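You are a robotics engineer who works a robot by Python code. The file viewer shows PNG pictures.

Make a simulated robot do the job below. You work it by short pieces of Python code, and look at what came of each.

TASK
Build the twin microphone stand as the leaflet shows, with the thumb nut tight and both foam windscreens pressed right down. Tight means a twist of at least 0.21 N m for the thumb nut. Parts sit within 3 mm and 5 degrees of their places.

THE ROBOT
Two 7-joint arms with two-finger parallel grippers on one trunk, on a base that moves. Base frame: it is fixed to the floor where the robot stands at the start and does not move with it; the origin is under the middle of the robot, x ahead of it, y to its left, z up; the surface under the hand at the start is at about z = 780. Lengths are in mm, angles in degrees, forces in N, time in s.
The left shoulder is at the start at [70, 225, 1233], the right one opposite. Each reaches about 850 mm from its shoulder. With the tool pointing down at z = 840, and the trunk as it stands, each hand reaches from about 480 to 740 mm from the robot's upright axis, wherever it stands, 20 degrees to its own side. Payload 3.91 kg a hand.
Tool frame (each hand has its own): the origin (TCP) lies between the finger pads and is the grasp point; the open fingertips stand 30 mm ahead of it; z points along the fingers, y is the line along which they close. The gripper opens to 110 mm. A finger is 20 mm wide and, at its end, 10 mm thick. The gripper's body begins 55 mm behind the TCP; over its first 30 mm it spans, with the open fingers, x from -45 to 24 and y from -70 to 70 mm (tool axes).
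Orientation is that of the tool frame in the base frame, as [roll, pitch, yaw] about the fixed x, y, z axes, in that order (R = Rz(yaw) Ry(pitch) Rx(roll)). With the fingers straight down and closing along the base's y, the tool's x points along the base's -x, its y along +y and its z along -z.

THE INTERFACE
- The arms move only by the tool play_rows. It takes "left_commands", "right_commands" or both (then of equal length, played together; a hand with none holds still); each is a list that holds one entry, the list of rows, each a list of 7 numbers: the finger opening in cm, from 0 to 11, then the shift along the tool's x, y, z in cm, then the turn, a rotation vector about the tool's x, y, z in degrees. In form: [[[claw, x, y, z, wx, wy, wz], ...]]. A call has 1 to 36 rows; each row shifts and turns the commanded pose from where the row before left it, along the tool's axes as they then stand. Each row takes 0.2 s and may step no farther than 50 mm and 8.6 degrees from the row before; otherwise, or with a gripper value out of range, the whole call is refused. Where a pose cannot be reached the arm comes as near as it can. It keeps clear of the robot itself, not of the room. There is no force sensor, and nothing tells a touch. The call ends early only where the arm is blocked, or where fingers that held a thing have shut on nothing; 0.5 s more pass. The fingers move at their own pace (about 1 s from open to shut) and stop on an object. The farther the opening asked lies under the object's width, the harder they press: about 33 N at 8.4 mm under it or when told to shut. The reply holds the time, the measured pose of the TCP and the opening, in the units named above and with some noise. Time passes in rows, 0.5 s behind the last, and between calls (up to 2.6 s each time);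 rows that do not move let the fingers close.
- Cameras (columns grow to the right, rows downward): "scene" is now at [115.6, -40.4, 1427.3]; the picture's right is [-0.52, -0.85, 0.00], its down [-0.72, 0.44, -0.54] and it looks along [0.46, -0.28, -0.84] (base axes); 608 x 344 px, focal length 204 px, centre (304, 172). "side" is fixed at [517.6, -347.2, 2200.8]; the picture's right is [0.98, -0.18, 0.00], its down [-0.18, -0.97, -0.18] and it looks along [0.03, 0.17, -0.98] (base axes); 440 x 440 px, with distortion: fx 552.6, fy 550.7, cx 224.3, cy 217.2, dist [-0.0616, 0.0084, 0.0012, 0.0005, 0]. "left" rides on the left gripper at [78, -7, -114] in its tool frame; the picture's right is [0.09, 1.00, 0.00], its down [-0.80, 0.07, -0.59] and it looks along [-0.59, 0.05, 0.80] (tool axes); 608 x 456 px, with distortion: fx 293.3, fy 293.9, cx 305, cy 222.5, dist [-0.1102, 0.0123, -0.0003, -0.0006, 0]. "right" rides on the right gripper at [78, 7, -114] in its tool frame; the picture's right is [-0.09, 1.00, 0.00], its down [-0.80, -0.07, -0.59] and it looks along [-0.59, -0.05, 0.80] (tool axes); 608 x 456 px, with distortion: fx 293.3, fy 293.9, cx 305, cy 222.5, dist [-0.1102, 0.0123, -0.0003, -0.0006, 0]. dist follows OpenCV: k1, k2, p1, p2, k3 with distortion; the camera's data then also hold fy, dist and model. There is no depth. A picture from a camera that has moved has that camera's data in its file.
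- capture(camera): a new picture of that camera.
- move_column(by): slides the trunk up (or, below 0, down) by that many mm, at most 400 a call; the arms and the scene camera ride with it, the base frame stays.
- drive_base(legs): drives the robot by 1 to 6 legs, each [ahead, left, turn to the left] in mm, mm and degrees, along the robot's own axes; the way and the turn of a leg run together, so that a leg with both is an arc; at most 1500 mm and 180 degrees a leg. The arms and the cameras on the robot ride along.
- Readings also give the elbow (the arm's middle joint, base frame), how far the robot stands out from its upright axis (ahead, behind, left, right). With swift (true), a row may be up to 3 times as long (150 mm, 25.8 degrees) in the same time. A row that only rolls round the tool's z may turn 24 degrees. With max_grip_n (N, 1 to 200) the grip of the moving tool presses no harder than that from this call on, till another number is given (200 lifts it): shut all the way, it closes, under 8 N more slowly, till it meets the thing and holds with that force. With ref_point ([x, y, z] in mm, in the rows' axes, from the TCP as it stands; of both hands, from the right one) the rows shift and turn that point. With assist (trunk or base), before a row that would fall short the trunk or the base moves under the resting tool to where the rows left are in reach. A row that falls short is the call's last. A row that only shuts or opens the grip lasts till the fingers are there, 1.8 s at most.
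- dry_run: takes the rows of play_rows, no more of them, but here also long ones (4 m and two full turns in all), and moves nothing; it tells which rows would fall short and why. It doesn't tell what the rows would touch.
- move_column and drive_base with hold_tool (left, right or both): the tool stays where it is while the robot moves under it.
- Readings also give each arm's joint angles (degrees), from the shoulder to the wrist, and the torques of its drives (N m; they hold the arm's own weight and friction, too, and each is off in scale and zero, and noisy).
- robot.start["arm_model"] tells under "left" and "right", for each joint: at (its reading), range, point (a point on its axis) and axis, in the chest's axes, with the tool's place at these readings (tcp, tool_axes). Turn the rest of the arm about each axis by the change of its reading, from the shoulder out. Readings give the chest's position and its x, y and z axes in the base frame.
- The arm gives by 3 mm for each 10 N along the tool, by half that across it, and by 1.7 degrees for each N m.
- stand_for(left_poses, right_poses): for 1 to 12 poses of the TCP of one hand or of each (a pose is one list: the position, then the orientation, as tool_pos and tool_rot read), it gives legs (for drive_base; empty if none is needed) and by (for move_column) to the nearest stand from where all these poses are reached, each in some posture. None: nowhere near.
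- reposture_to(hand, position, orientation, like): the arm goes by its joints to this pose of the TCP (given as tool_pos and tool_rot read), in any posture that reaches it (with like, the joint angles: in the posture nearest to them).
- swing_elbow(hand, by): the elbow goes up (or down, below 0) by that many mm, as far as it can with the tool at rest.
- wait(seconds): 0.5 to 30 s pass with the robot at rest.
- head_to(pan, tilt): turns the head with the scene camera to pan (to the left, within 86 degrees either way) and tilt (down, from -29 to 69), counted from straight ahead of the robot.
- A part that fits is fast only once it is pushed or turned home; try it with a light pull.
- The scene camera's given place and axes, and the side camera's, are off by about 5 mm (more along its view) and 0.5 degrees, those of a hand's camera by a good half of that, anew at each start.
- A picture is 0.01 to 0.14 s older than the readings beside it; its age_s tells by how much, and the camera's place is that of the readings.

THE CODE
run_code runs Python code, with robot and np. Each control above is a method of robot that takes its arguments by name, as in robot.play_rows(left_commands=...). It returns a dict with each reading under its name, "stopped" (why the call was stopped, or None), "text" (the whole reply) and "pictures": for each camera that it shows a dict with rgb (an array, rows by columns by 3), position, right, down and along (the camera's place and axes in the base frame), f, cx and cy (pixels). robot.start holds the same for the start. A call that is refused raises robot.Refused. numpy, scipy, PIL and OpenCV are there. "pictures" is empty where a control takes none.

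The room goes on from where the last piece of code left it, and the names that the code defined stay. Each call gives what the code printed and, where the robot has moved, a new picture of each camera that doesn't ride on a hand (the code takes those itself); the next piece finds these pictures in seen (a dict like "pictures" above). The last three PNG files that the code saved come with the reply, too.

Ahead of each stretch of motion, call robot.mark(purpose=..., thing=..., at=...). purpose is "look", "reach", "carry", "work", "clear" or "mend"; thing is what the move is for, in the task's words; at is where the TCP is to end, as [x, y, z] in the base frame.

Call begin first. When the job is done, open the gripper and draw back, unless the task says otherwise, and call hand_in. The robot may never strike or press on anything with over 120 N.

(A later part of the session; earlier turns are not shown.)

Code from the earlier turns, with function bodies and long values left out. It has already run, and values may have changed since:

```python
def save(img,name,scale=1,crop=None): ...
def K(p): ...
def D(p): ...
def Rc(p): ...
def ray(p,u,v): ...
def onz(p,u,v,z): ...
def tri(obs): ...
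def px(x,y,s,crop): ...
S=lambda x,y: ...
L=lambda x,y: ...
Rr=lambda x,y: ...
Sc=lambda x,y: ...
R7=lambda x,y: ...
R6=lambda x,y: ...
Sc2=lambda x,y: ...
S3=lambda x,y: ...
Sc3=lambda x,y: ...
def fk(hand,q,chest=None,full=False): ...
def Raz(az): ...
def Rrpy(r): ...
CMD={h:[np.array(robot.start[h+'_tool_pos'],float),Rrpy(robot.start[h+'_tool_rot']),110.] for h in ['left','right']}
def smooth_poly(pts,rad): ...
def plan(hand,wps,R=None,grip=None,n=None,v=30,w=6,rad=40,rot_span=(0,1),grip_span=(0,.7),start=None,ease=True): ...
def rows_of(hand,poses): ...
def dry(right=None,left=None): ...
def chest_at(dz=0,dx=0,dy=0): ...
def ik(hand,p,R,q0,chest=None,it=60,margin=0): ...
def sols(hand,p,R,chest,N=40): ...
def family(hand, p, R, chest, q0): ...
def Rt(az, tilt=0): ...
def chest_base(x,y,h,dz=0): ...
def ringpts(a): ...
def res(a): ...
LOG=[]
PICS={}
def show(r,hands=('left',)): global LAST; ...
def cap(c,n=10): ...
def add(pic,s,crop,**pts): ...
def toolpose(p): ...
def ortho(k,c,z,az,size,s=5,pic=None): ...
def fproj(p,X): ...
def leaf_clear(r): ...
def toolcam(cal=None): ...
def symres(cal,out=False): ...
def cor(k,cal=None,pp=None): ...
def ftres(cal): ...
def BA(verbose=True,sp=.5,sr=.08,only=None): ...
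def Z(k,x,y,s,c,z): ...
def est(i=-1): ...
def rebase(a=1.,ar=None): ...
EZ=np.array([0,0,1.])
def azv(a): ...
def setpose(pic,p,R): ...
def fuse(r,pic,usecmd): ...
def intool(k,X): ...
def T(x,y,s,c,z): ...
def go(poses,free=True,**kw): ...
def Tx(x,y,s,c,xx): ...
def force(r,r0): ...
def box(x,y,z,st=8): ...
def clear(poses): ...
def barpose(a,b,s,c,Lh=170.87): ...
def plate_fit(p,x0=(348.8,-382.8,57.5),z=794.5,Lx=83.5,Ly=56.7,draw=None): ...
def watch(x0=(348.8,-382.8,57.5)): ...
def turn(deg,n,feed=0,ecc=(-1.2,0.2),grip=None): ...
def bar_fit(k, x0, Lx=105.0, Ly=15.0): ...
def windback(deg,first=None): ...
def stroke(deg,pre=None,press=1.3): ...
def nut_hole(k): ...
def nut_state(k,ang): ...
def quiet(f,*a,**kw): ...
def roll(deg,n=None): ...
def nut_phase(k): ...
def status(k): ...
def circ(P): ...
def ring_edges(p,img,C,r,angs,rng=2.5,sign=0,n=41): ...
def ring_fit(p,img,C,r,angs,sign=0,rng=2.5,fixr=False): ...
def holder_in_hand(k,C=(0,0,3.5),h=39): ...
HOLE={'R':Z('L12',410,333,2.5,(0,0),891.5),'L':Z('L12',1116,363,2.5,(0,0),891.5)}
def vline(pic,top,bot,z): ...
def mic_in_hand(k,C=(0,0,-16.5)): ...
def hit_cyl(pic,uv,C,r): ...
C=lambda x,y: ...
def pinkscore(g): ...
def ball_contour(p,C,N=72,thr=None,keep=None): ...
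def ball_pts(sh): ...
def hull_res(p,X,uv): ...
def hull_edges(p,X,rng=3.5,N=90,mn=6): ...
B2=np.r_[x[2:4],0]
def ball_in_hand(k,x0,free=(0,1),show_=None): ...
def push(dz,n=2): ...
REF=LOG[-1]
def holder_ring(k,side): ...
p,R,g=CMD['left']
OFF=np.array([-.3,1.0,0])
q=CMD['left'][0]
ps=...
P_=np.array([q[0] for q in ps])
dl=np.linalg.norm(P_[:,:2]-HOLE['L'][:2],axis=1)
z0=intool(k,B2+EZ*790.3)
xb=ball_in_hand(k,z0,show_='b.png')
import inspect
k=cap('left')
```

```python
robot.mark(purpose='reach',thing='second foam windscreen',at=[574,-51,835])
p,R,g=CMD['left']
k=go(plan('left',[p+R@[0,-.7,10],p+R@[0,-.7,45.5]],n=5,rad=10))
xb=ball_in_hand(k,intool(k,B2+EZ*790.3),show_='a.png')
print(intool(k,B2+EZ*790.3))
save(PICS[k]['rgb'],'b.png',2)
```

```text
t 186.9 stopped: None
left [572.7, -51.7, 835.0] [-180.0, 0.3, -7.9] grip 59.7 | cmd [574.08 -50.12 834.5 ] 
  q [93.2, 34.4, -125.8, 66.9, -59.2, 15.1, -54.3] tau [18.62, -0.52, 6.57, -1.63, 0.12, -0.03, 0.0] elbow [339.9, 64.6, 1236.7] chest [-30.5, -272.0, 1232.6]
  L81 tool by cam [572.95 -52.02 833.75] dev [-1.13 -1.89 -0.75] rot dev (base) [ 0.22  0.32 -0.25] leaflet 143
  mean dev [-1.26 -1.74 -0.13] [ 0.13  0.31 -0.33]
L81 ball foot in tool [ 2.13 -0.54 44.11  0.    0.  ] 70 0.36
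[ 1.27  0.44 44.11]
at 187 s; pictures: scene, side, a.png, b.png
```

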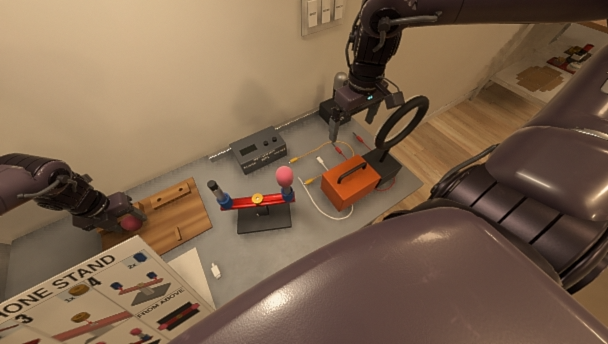

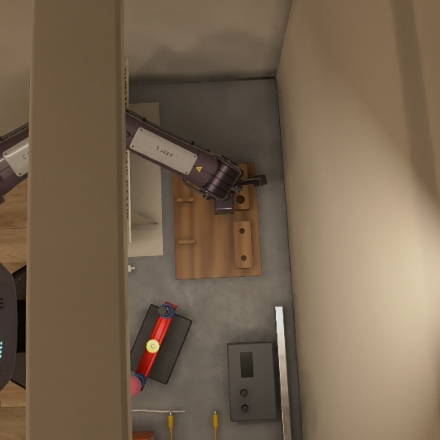

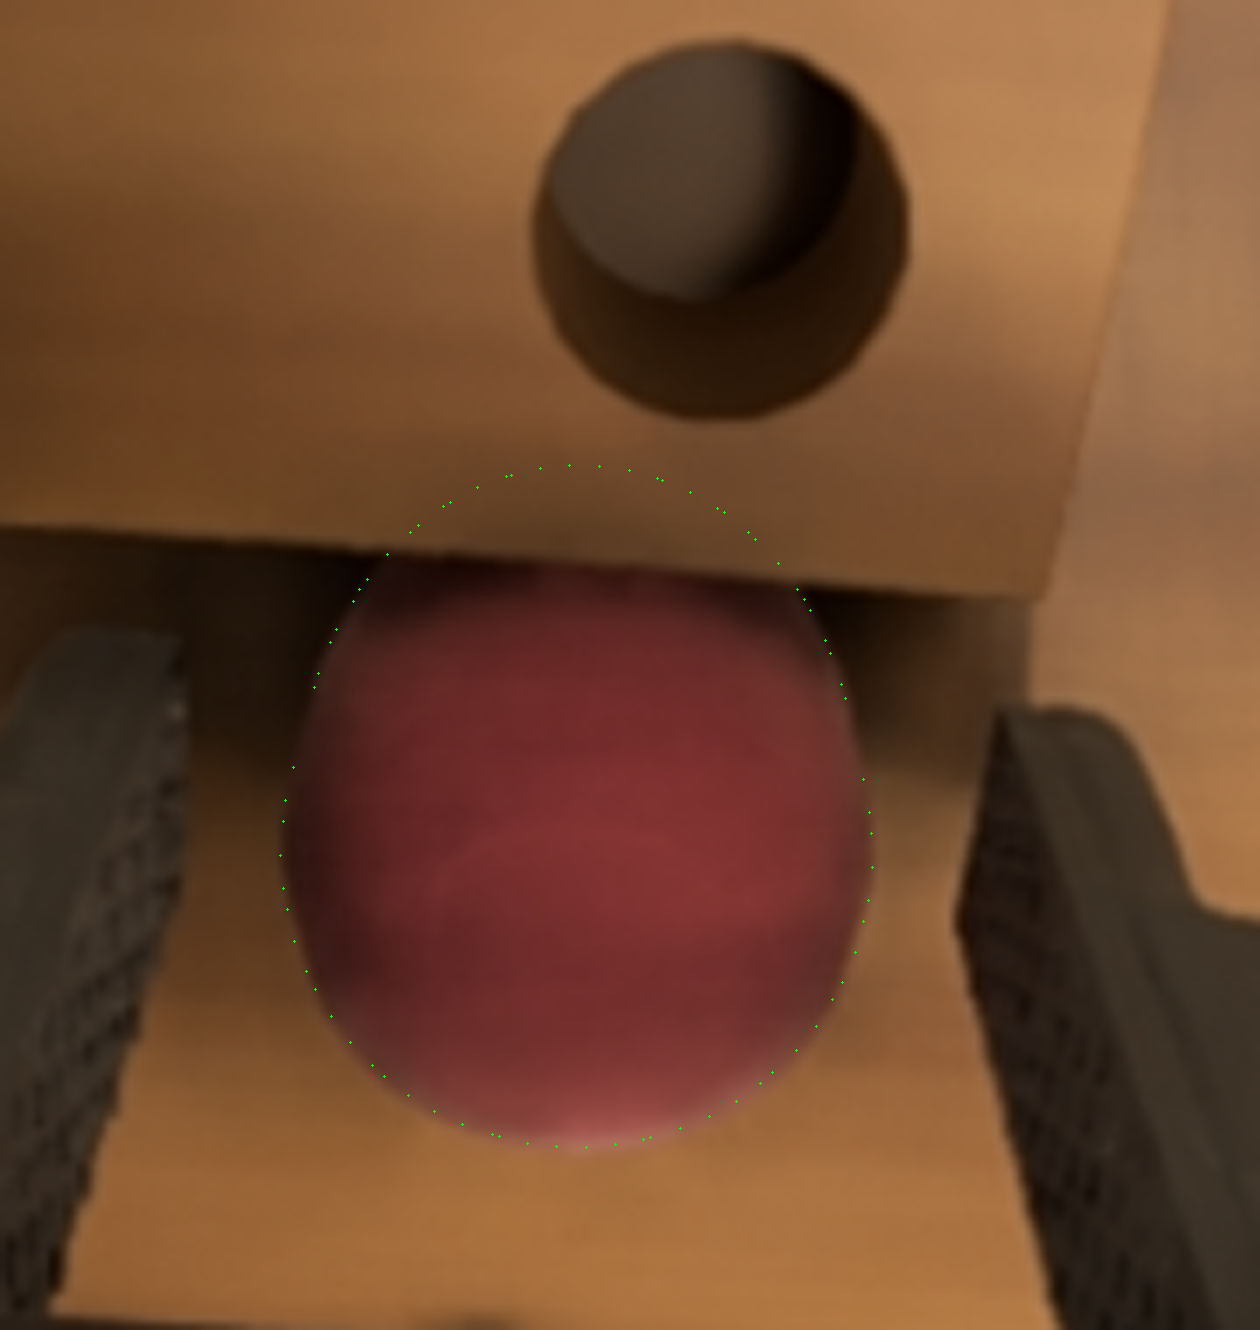

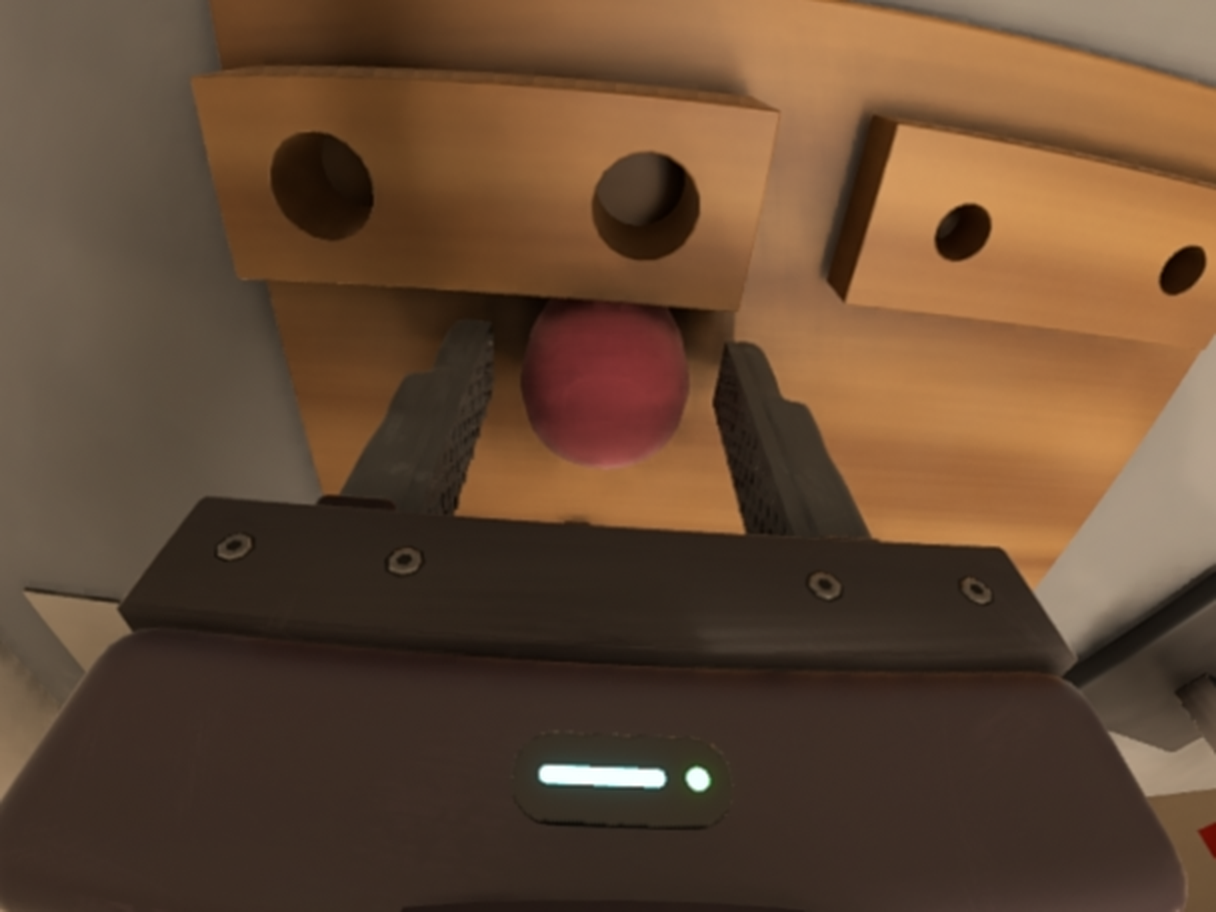

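```python
p,R,g=CMD['left']
k=go([[p,R,0]],free=False)
xb=ball_in_hand(k,intool(k,B2+EZ*790.3),show_='a.png')
print(LAST['left_gripper_width'])
for az in (345,340,335,330,320):
    hov=HOLE['L']*[1,1,0]-23*azv(az)+EZ*1068+[0,1.2,0]
    ps=plan('left',[p+[-1.5,0,70],np.r_[500,-170,1060],hov+[45,50,18],hov],R=Raz(az),rad=50,v=36,rot_span=(.15,.95))
    print(az,hov,clear(ps),clear(ps[-1:]))
for q in ps: print(q[0].round(1))
```

```text
t 188.4 stopped: None
left [573.9, -51.6, 835.3] [-180.0, 0.2, -7.5] grip 41.0 | cmd [574.08 -50.12 834.5 ] 
  q [93.2, 34.7, -125.6, 67.1, -59.1, 14.9, -54.0] tau [17.92, -1.14, 6.56, -1.99, -0.02, 0.09, -0.04] elbow [337.2, 62.7, 1236.9] chest [-30.6, -272.0, 1232.6]
  L82 tool by cam [574.05 -51.65 834.65] dev [-0.03 -1.53  0.15] rot dev (base) [0.12 0.11 0.07] leaflet 143
  mean dev [-0.11 -1.5   0.48] [0.07 0.15 0.03]
L82 ball foot in tool [ 1.5  -0.03 44.67  0.    0.  ] 74 0.42
41.0
345 [ 372.63 -302.98 1068.  ] (92, 13, 'wall', 47, 'rows', 16) (96, 0, 'wall', 211, 'rows', 1)
340 [ 373.24 -301.07 1068.  ] (92, 13, 'wall', 47, 'rows', 16) (93, 0, 'wall', 210, 'rows', 1)
335 [ 374.   -299.22 1068.  ] (92, 14, 'wall', 47, 'rows', 16) (92, 0, 'wall', 209, 'rows', 1)
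330 [ 374.93 -297.44 1068.  ] (92, 14, 'wall', 47, 'rows', 16) (92, 0, 'wall', 209, 'rows', 1)
320 [ 377.23 -294.15 1068.  ] (96, 15, 'wall', 47, 'rows', 16) (96, 0, 'wall', 211, 'rows', 1)
[573.9 -50.1 843.1]
[573.4 -50.3 862.2]
[570.4 -54.4 891.2]
[563.1 -66.  921.7]
[552.3 -83.7 948. ]
[ 540.7 -102.9  972.9]
[ 529.  -122.1  997.8]
[ 517.4 -141.3 1022.7]
[ 503.3 -161.6 1045.3]
[ 484.6 -183.5 1062.2]
[ 462.2 -206.1 1072.7]
[ 438.5 -229.  1078.8]
[ 415.1 -252.9 1079.3]
[ 395.2 -274.3 1075. ]
[ 382.8 -288.  1070.2]
[ 377.2 -294.2 1068. ]
at 188 s; pictures: scene, side, a.png
```

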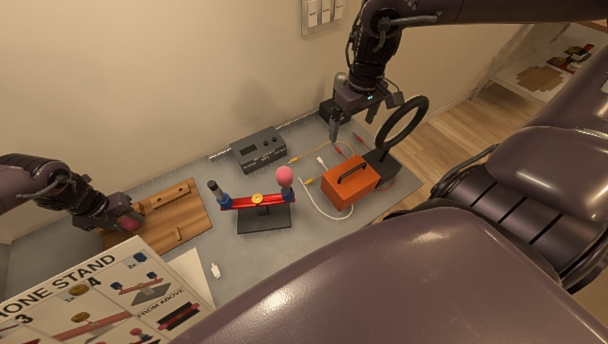

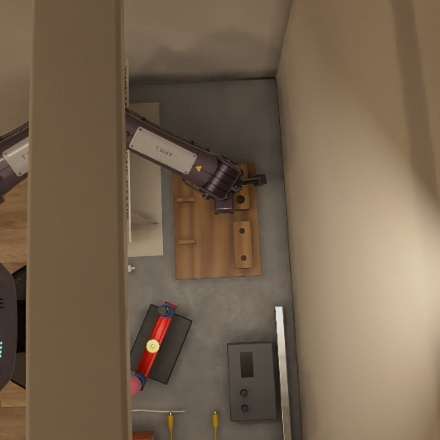

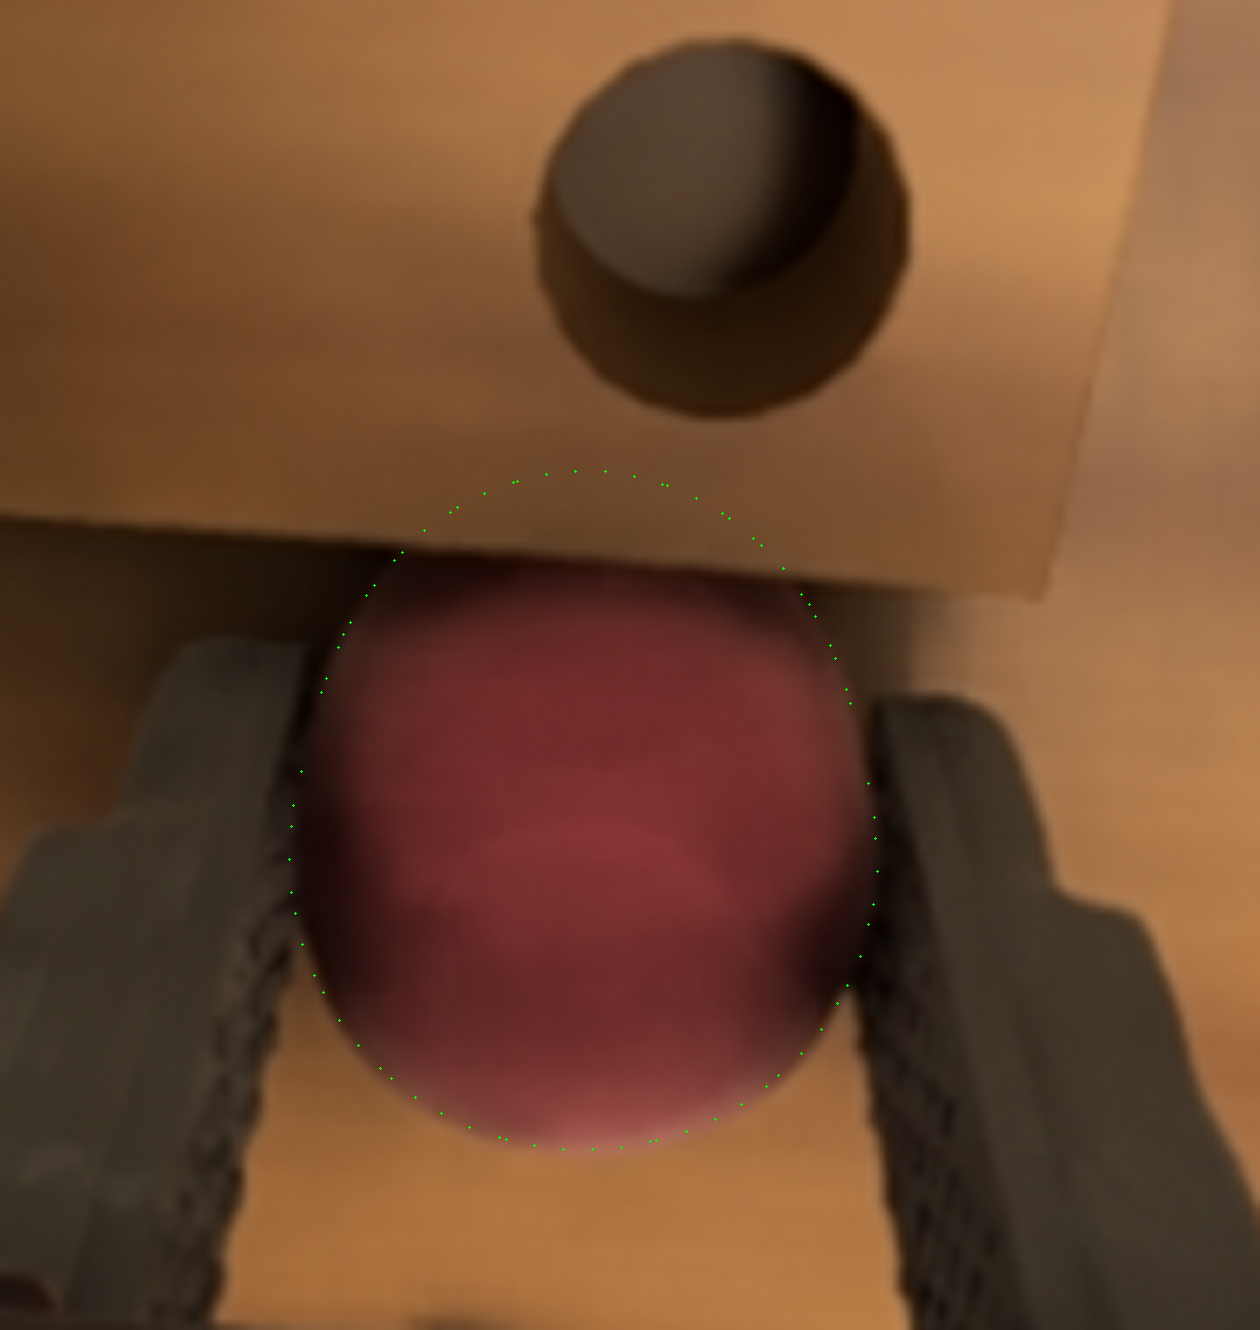

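```python
robot.mark(purpose='carry',thing='second foam windscreen',at=[395,-310,1029])
p,R,g=CMD['left'];az=337
hov=HOLE['L']*[1,1,0]-24*azv(az)+EZ*1068+[0,1.2,0]
ps=plan('left',[p+[-2.5,0,80],np.r_[495,-175,1055],hov+[35,45,14],hov],R=Raz(az),rad=45,v=36,rot_span=(.15,.95))
print(clear(ps))
k=go(ps);REF=LOG[-1]
xb=ball_in_hand(k,xb,show_='a.png')
zt=intool(k,HOLE['L']*[1,1,0]+EZ*1013);print(zt)
save(PICS[k]['rgb'],'b.png',12,(260,50,360,150))
save(PICS[k]['rgb'],'c.png',2)
```

```text
(90, 13, 'wall', 48, 'rows', 16)
t 192.7 stopped: None
left [372.3, -300.4, 1067.5] [179.9, 0.1, -22.8] grip 41.0 | cmd [ 372.76 -299.56 1068.  ] 
  q [127.5, 17.4, -111.7, 110.5, -68.2, 29.9, -12.9] tau [13.59, 1.34, 6.71, -4.03, -0.09, 0.16, -0.07] elbow [306.8, -16.3, 1404.4] chest [-31.2, -274.0, 1232.9]
  L83 tool by cam [ 372.87 -299.09 1066.18] dev [ 0.11  0.47 -1.82] rot dev (base) [0.11 0.26 0.24] leaflet 140
  mean dev [-0.17 -0.19 -1.16] [0.03 0.19 0.22]
L83 ball foot in tool [ 1.48 -0.03 44.67  0.    0.  ] 90 0.62
[24.64  0.97 54.17]
at 193 s; pictures: scene, side, a.png, b.png, c.png
```

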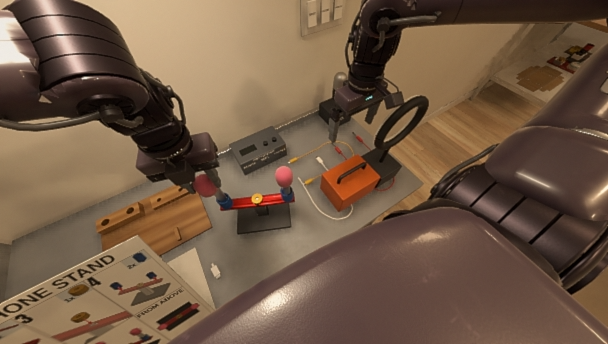

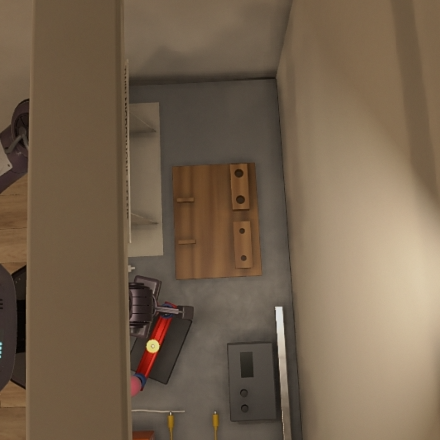

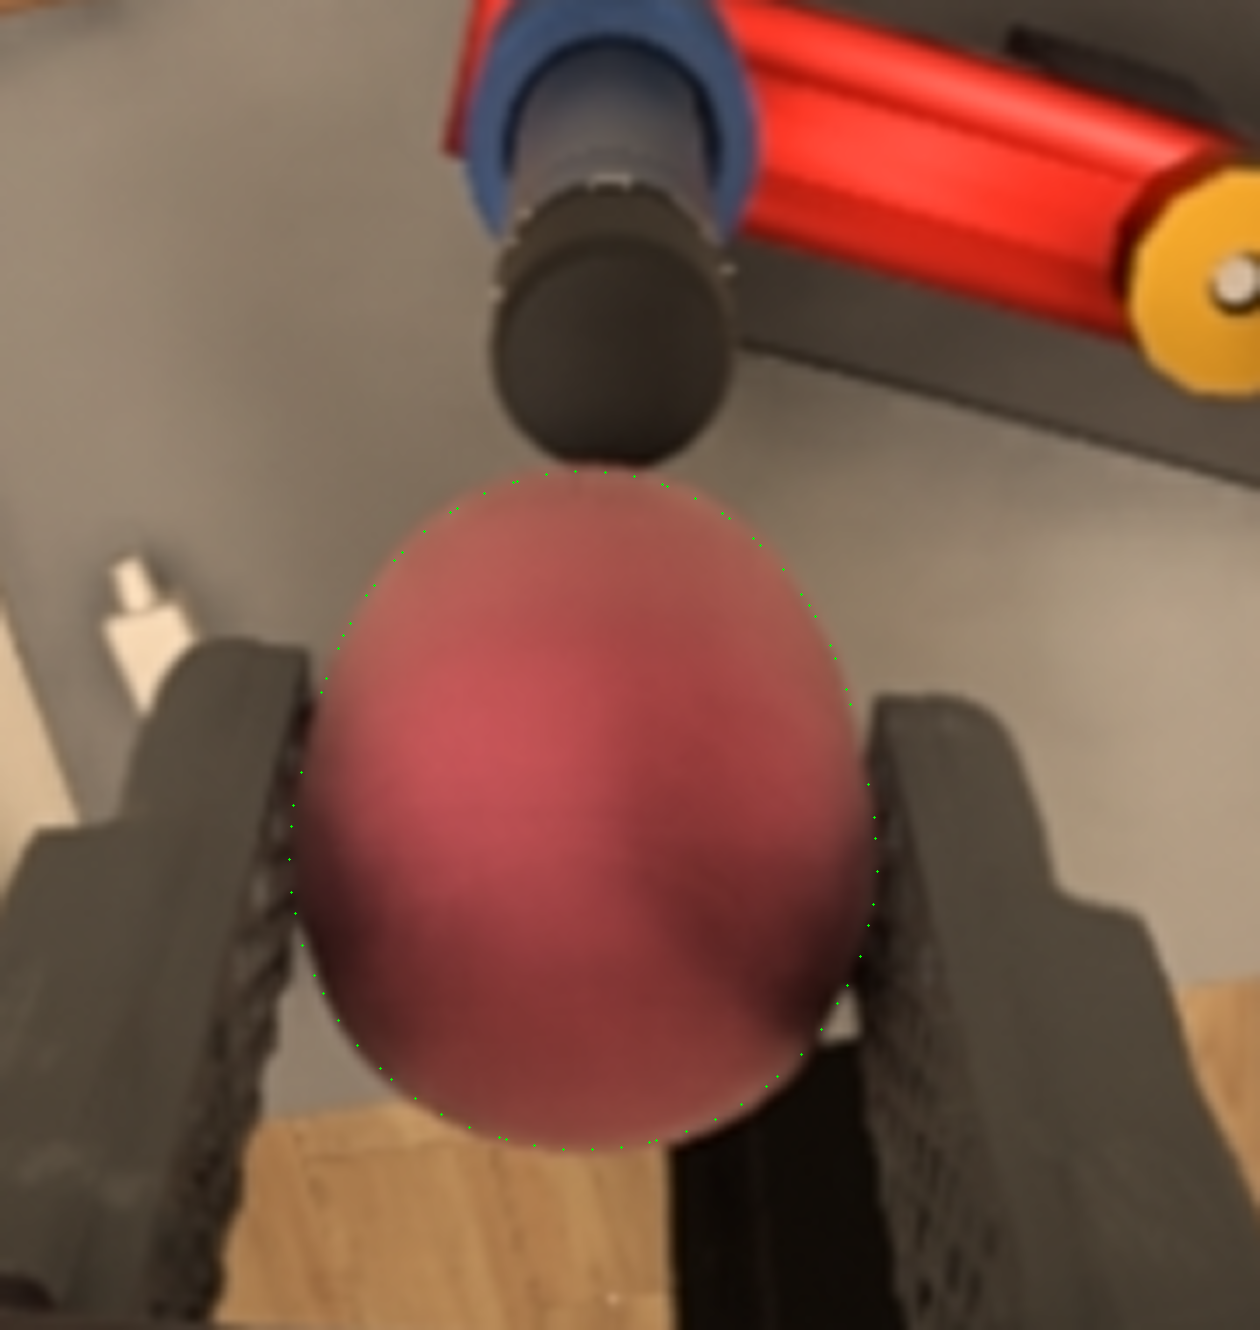

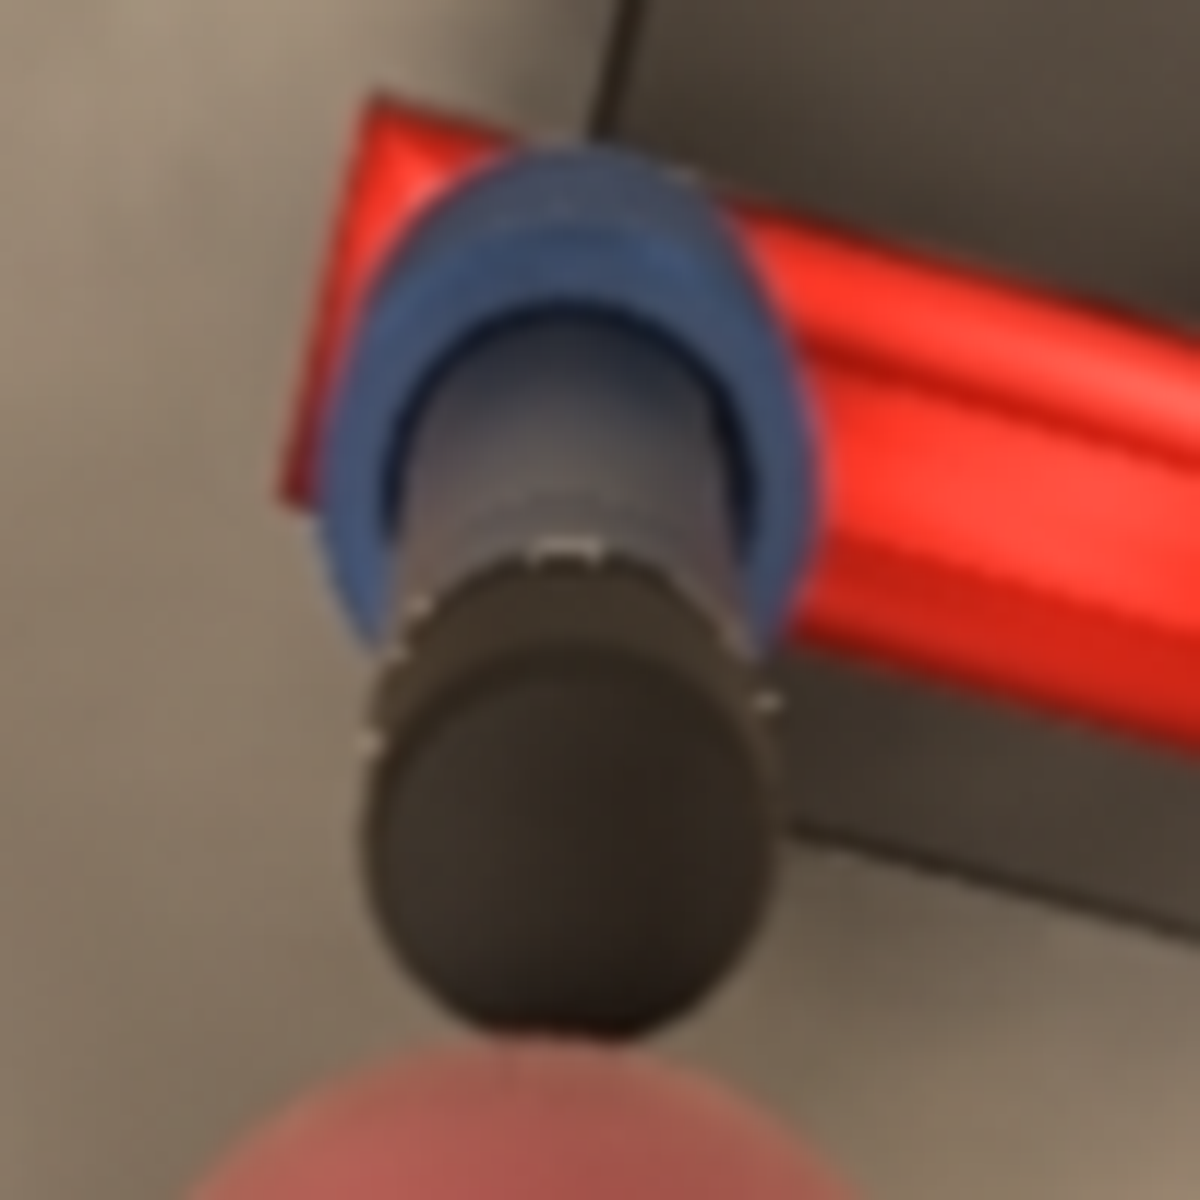

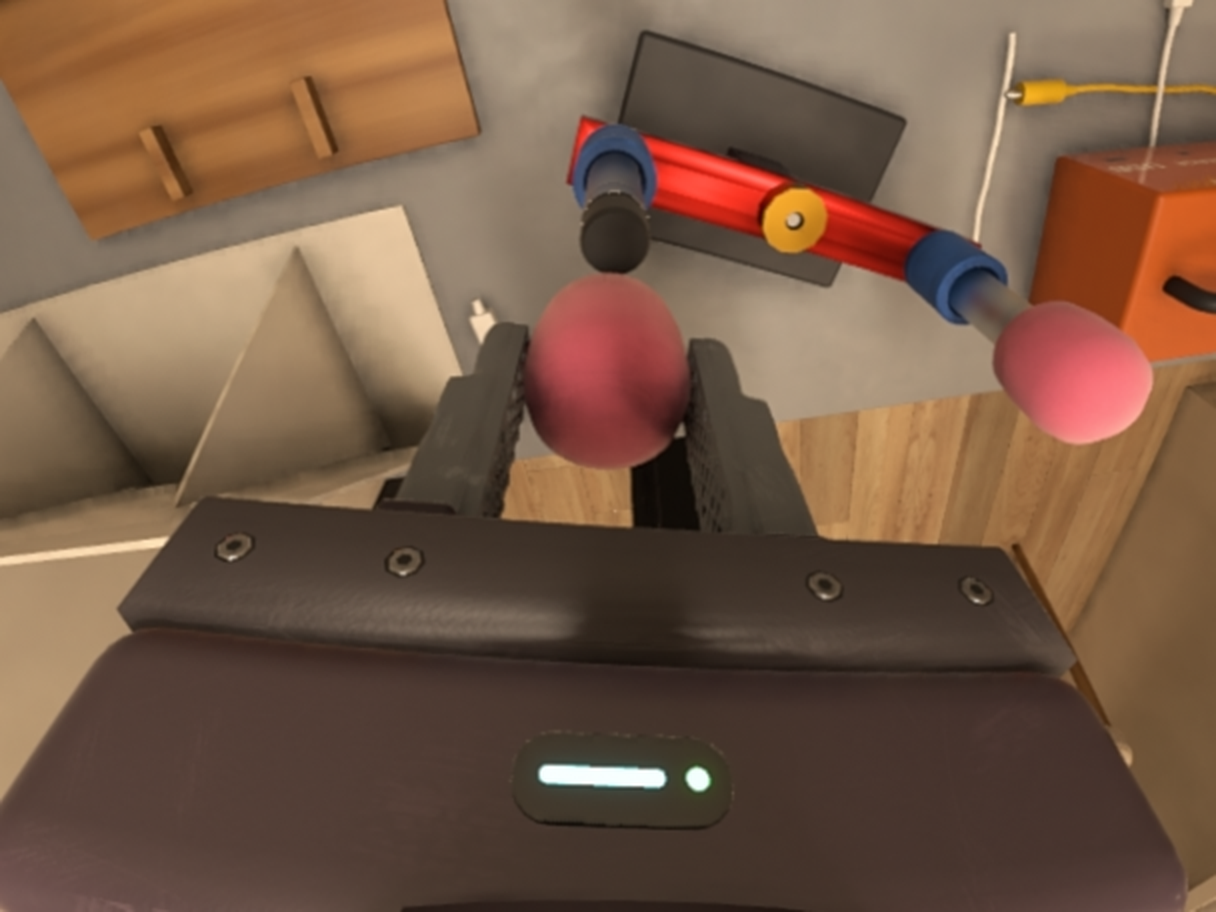

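```python
for z in (zt[2],zt[2]+1):
    f=T(572,645,12,(260,50),z);b=T(572,1050,12,(260,50),z);l=T(364,845,12,(260,50),z);r_=T(778,845,12,(260,50),z)
    print(f,b,l,r_,(f+b)/2,(l+r_)/2)
x2=ball_in_hand(k,xb+[.5,0,0,0,0],free=(0,1),show_='a.png')
x3=ball_in_hand(k,xb,free=(0,1,2))
x4=ball_in_hand(k,xb,free=(0,1,4))
print(holder_ring(k,'L'))
print([kk for kk in PICS][-16:])
for kk in ['L70','L71','L72','L73','L74','L75']:
    print(kk,PICS[kk]['meas'][0]); ball_in_hand(kk,[.5,0,44.6])
```

```text
[35.08 -0.76 54.17] [15.83  1.   54.17] [24.99 -9.69 54.17] [26.73  9.76 54.17] [25.45  0.12 54.17] [25.86  0.03 54.17]
[34.83 -0.74 55.17] [15.47  1.04 55.17] [24.68 -9.72 55.17] [26.44  9.85 55.17] [25.15  0.15 55.17] [25.56  0.07 55.17]
L83 ball foot in tool [ 1.48 -0.03 44.67  0.    0.  ] 90 0.64
L83 ball foot in tool [ 2.5  -0.03 42.79  0.    0.  ] 90 0.41
L83 ball foot in tool [ 1.12  0.05 44.67  0.    2.84] 90 0.33
[30.56 -0.71 97.   12.5   0.34]
['L68', 'L69', 'L70', 'L71', 'L72', 'L73', 'L74', 'L75', 'L76', 'L77', 'L78', 'L79', 'L80', 'L81', 'L82', 'L83']
L70 [ 305.39 -454.05 1046.02]
L70 ball foot in tool [-1.61  0.09 44.6   0.    0.  ] 89 0.59
L71 [ 305.06 -453.49 1040.8 ]
L71 ball foot in tool [-1.59  0.1  44.6   0.    0.  ] 90 0.56
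L72 [ 305.18 -453.66 1033.6 ]
L72 ball foot in tool [-1.63  0.06 44.6   0.    0.  ] 90 0.57
L73 [ 304.89 -452.7  1028.89]
L73 ball foot in tool [-1.6   0.07 44.6   0.    0.  ] 90 0.52
L74 [ 304.09 -453.96 1028.84]
L74 ball foot in tool [-1.59  0.07 44.6   0.    0.  ] 90 0.61
L75 [ 304.49 -453.26 1028.37]
L75 ball foot in tool [-1.6  0.1 44.6  0.   0. ] 90 0.55
at 193 s; pictures: a.png
```

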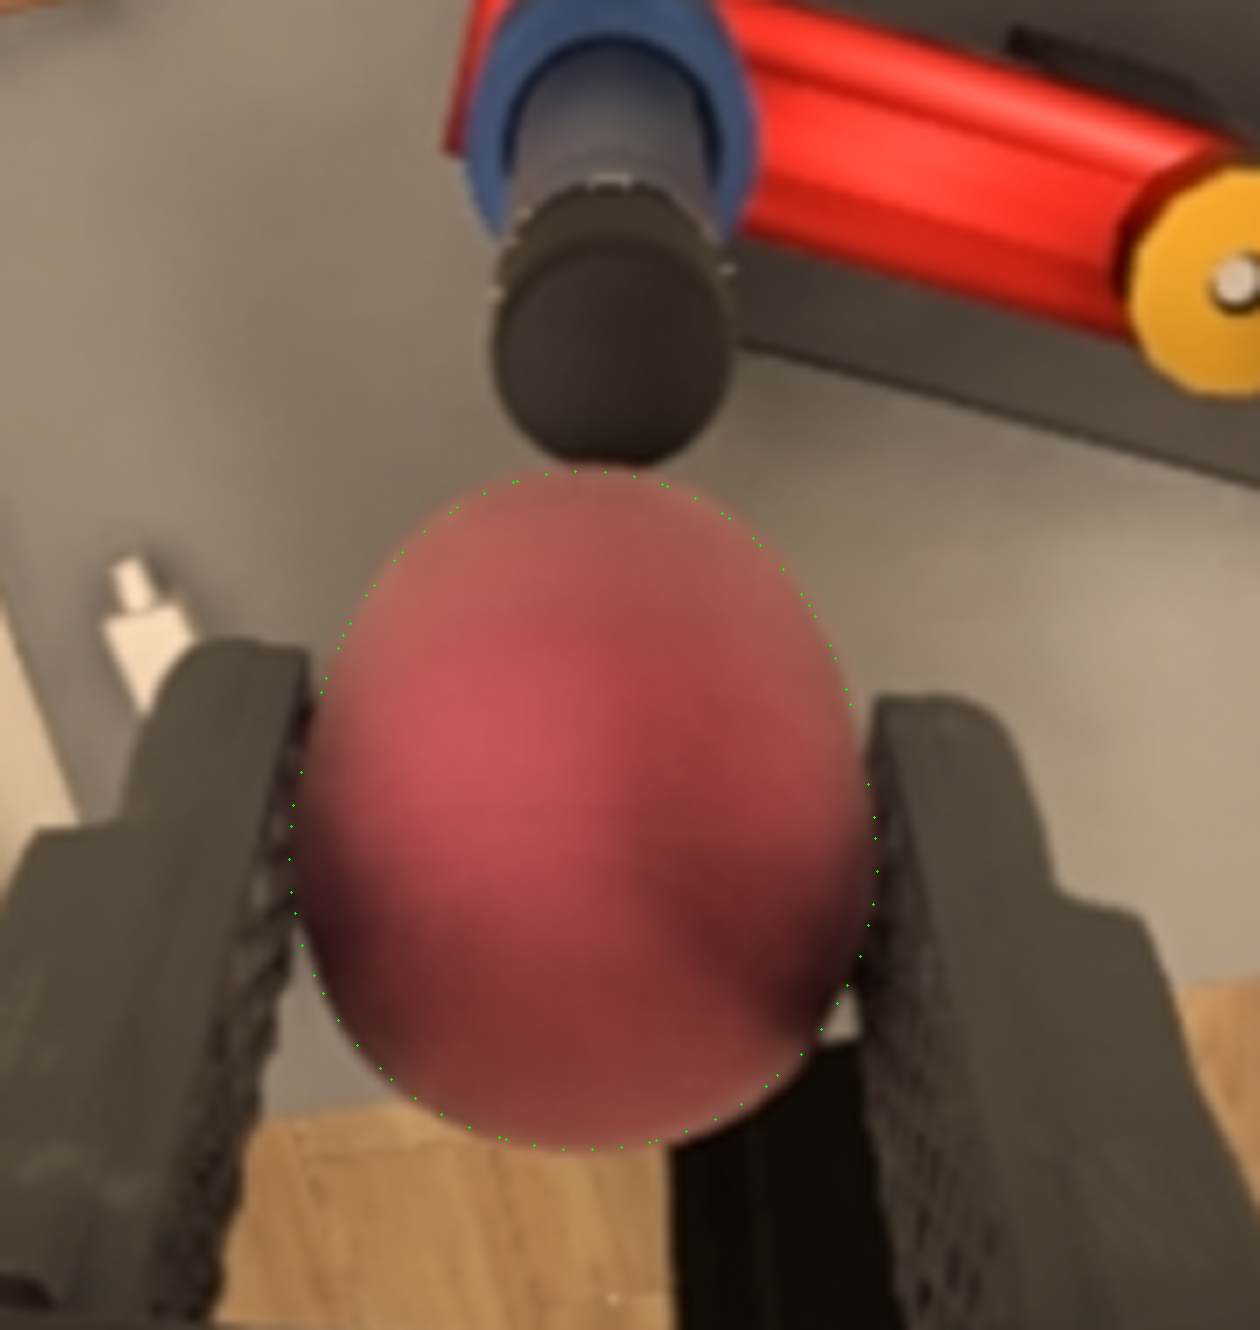

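```python
p,R,g=CMD['left']
d=R@np.array([23.4,0.2,0])
k=go(plan('left',[p+d-EZ*2,p+d-EZ*15],n=8,rad=3),free=False)
print(force(LOG[-1],REF))
x=ball_in_hand(k,xb)
save(PICS[k]['rgb'],'a.png',6,(220,30,400,260))
save(cap('right')['rgb'],'b.png',2)
```

```text
t 194.7 stopped: None
left [394.7, -309.6, 1052.0] [179.9, 0.1, -22.8] grip 41.0 | cmd [ 394.22 -308.89 1053.  ] 
  q [125.1, 14.8, -113.9, 105.3, -67.3, 28.8, -15.8] tau [14.3, 1.19, 6.95, -3.21, 0.01, -0.01, -0.03] elbow [315.8, -32.7, 1396.8] chest [-31.1, -274.2, 1232.9]
  L84 tool by cam [ 393.84 -309.01 1052.27] dev [-0.38 -0.12 -0.73] rot dev (base) [0.09 0.18 0.22] leaflet 151
  mean dev [ 0.05 -0.42 -0.87] [0.02 0.15 0.21]
(array([-1.78,  0.79,  1.89]), np.float64(0.7239683431722241))
L84 ball foot in tool [ 1.4   0.01 44.67  0.    0.  ] 90 0.58
at 195 s; pictures: scene, side, a.png, b.png
```

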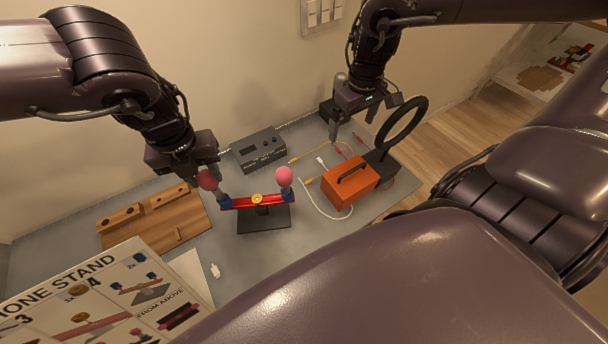

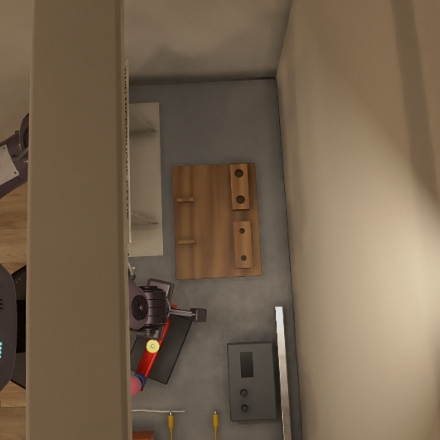

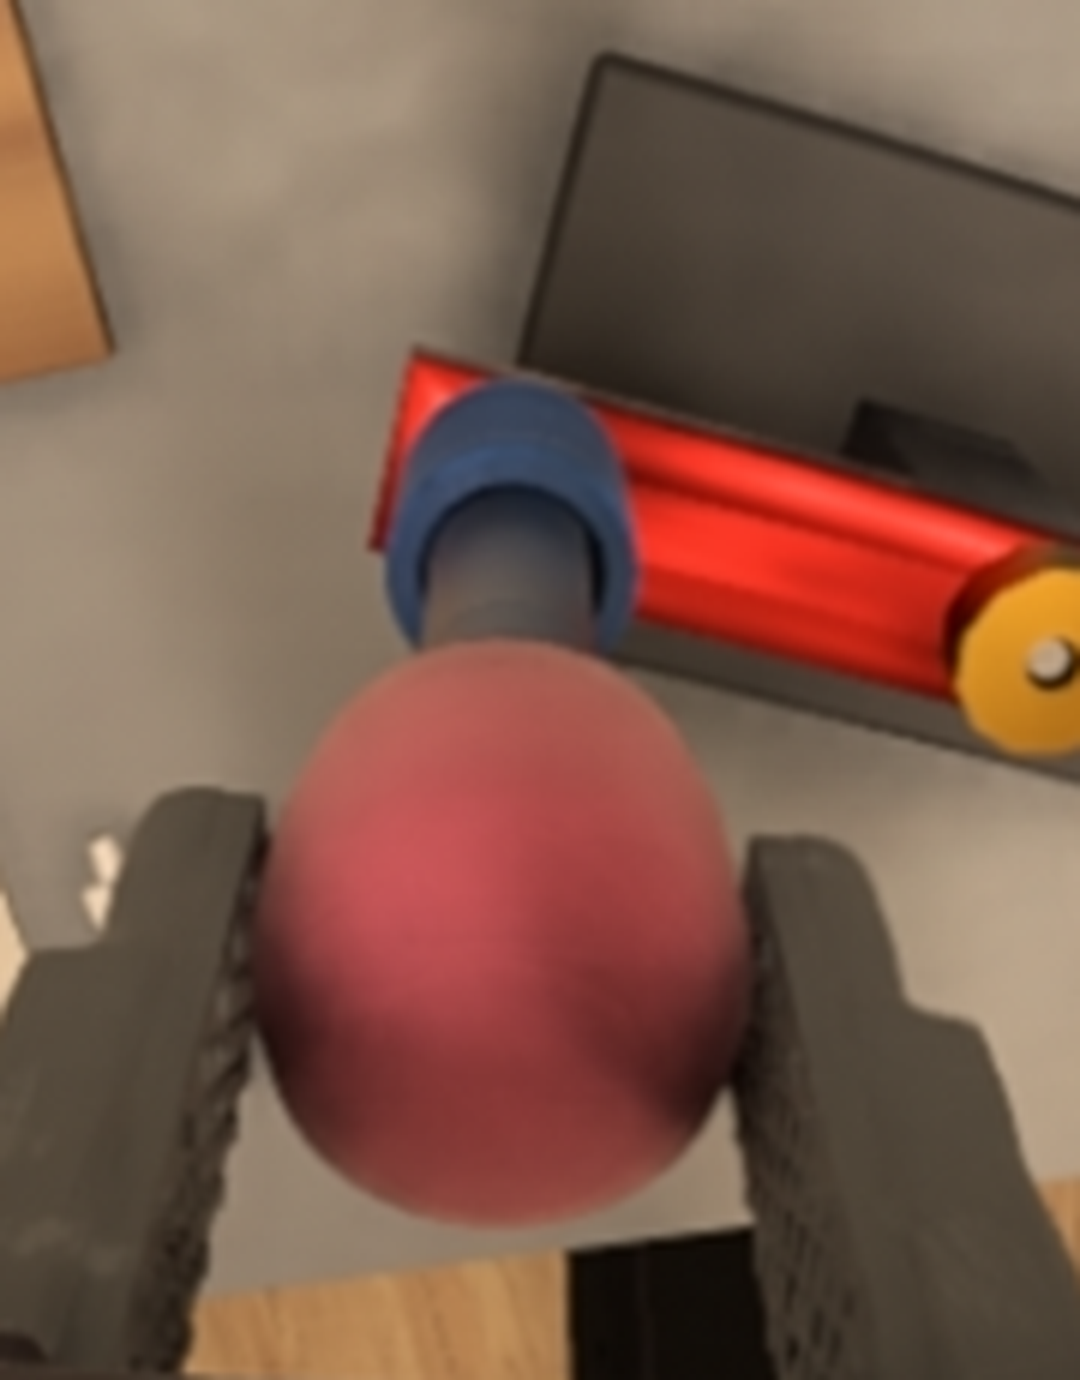

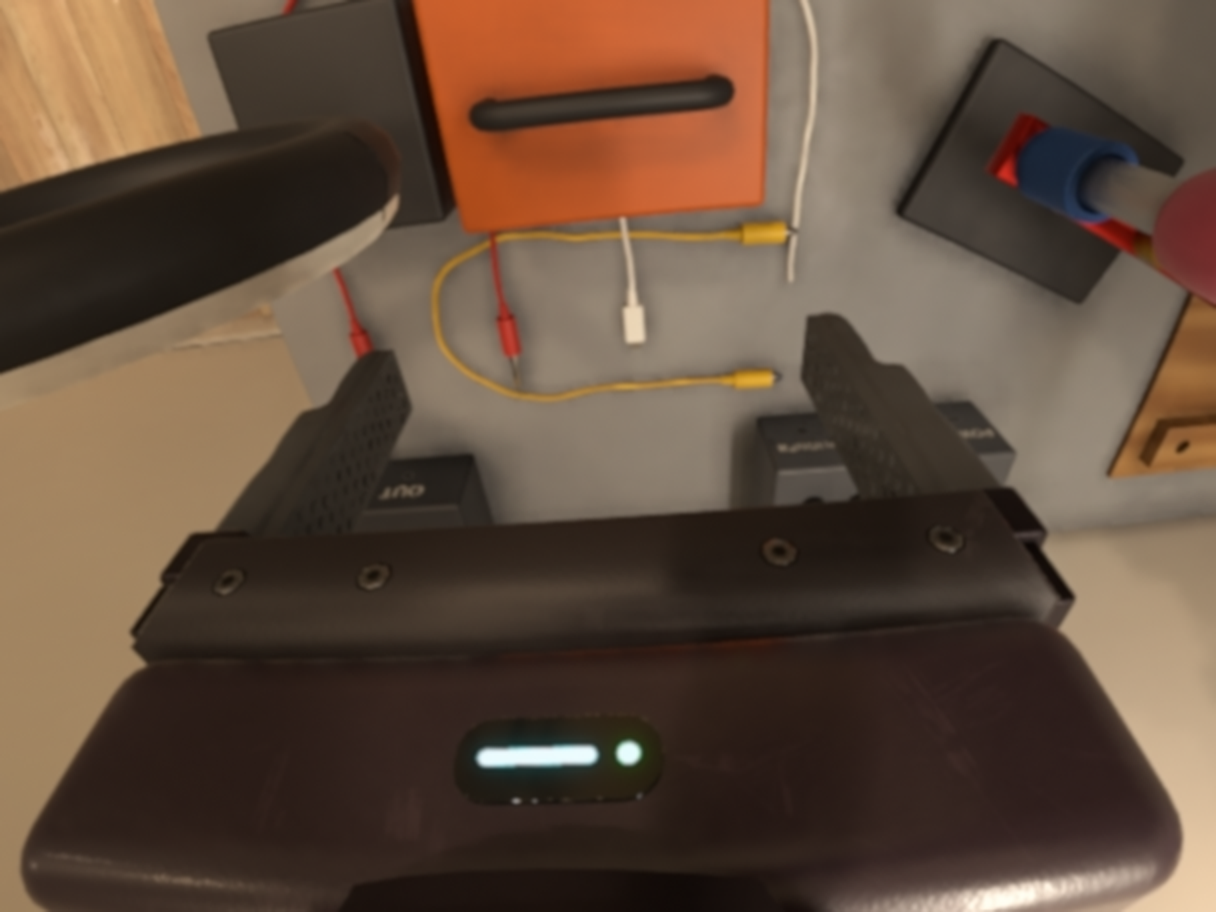

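```python
robot.mark(purpose='work',thing='second foam windscreen',at=[394,-309,1029])
k,dv=push(21,n=7)
if dv<2.5:
    k,dv=push(10,n=4)
save(PICS[k]['rgb'],'a.png',6,(220,30,400,260))
print(watch())
```

```text
L85 cmd 1032.0 z 1032.4 dev [ 0.16 -0.6   0.38] F [-2.65  0.99  2.32] 0.5 ball [1.44 0.  ] grip 41.0
L86 cmd 1022.0 z 1027.9 dev [ 0.33 -0.96  5.89] F [ -1.19   0.46 -12.79] -13.6 ball [1.39 0.04] grip 41.0
[[ 348.82 -382.24   57.69   50.  ]
 [ 348.67 -384.71   58.43   22.  ]
 [ 345.24 -382.95   57.63   44.  ]]
at 197 s; pictures: scene, side, a.png
```

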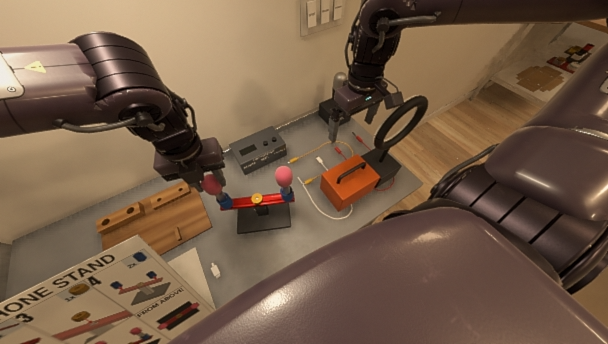

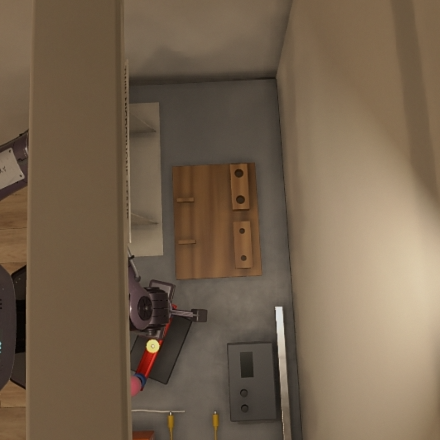

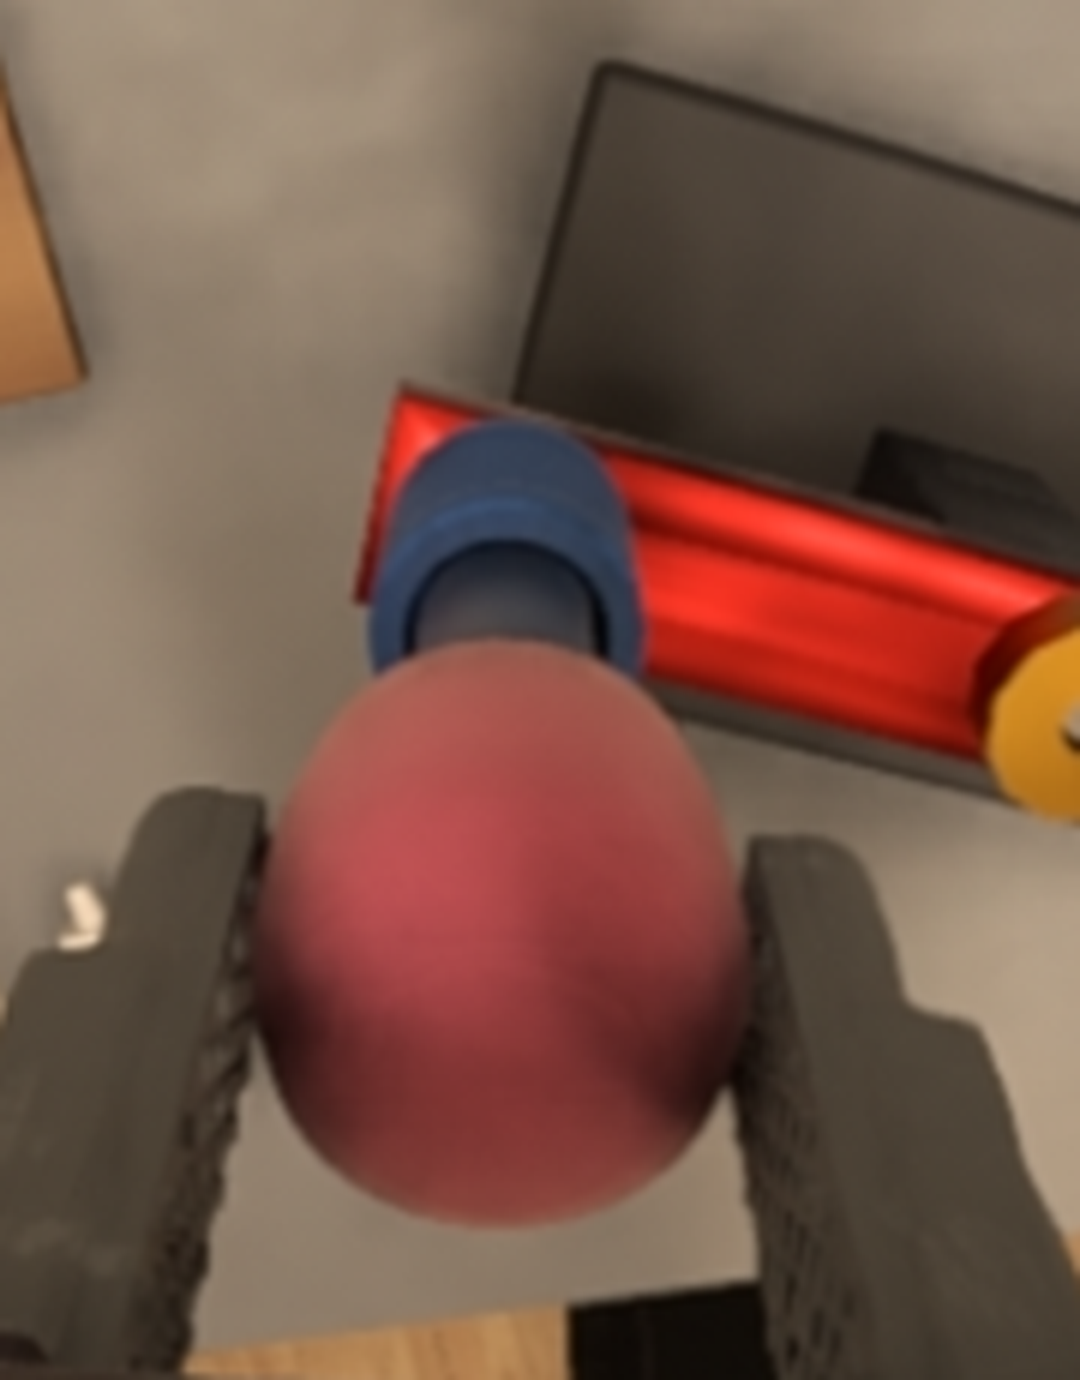

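```python
k0=k
k,dv=push(3.5,n=2)
print(holder_ring(k0,'L'),holder_ring(k,'L'))
for kk in ('L74','L75','L76','L77','L78'): print(kk,PICS[kk]['meas'][0],holder_ring(kk,'R'))
save(np.hstack([PICS[q]['rgb'][30:260,220:400] for q in (k0,k)]),'a.png',4)
save(np.hstack([PICS[q]['rgb'][30:260,220:400] for q in ('L75','L76','L77','L78')]),'b.png',2.5)
```

```text
L87 cmd 1018.5 z 1027.4 dev [ 0.27 -1.88  8.94] F [ -0.46   0.04 -21.58] -21.8 ball [1.37 0.02] grip 41.0
[ 0.8   0.19 97.   12.5   0.07] [ 0.4  -0.01 97.   12.5   0.07]
L74 [ 304.09 -453.96 1028.84] [-1.66  0.18 97.   12.5   0.06]
L75 [ 304.49 -453.26 1028.37] [-1.77  0.25 97.   12.5   0.07]
L76 [ 304.58 -454.66 1031.48] [-1.05  0.14 97.   12.5   0.04]
L77 [ 304.8  -453.68 1047.96] [ 3.7  -0.3  97.   12.5   0.15]
L78 [ 305.48 -454.81 1029.15] [-1.8   0.02 97.   12.5   0.07]
at 198 s; pictures: scene, side, a.png, b.png
```

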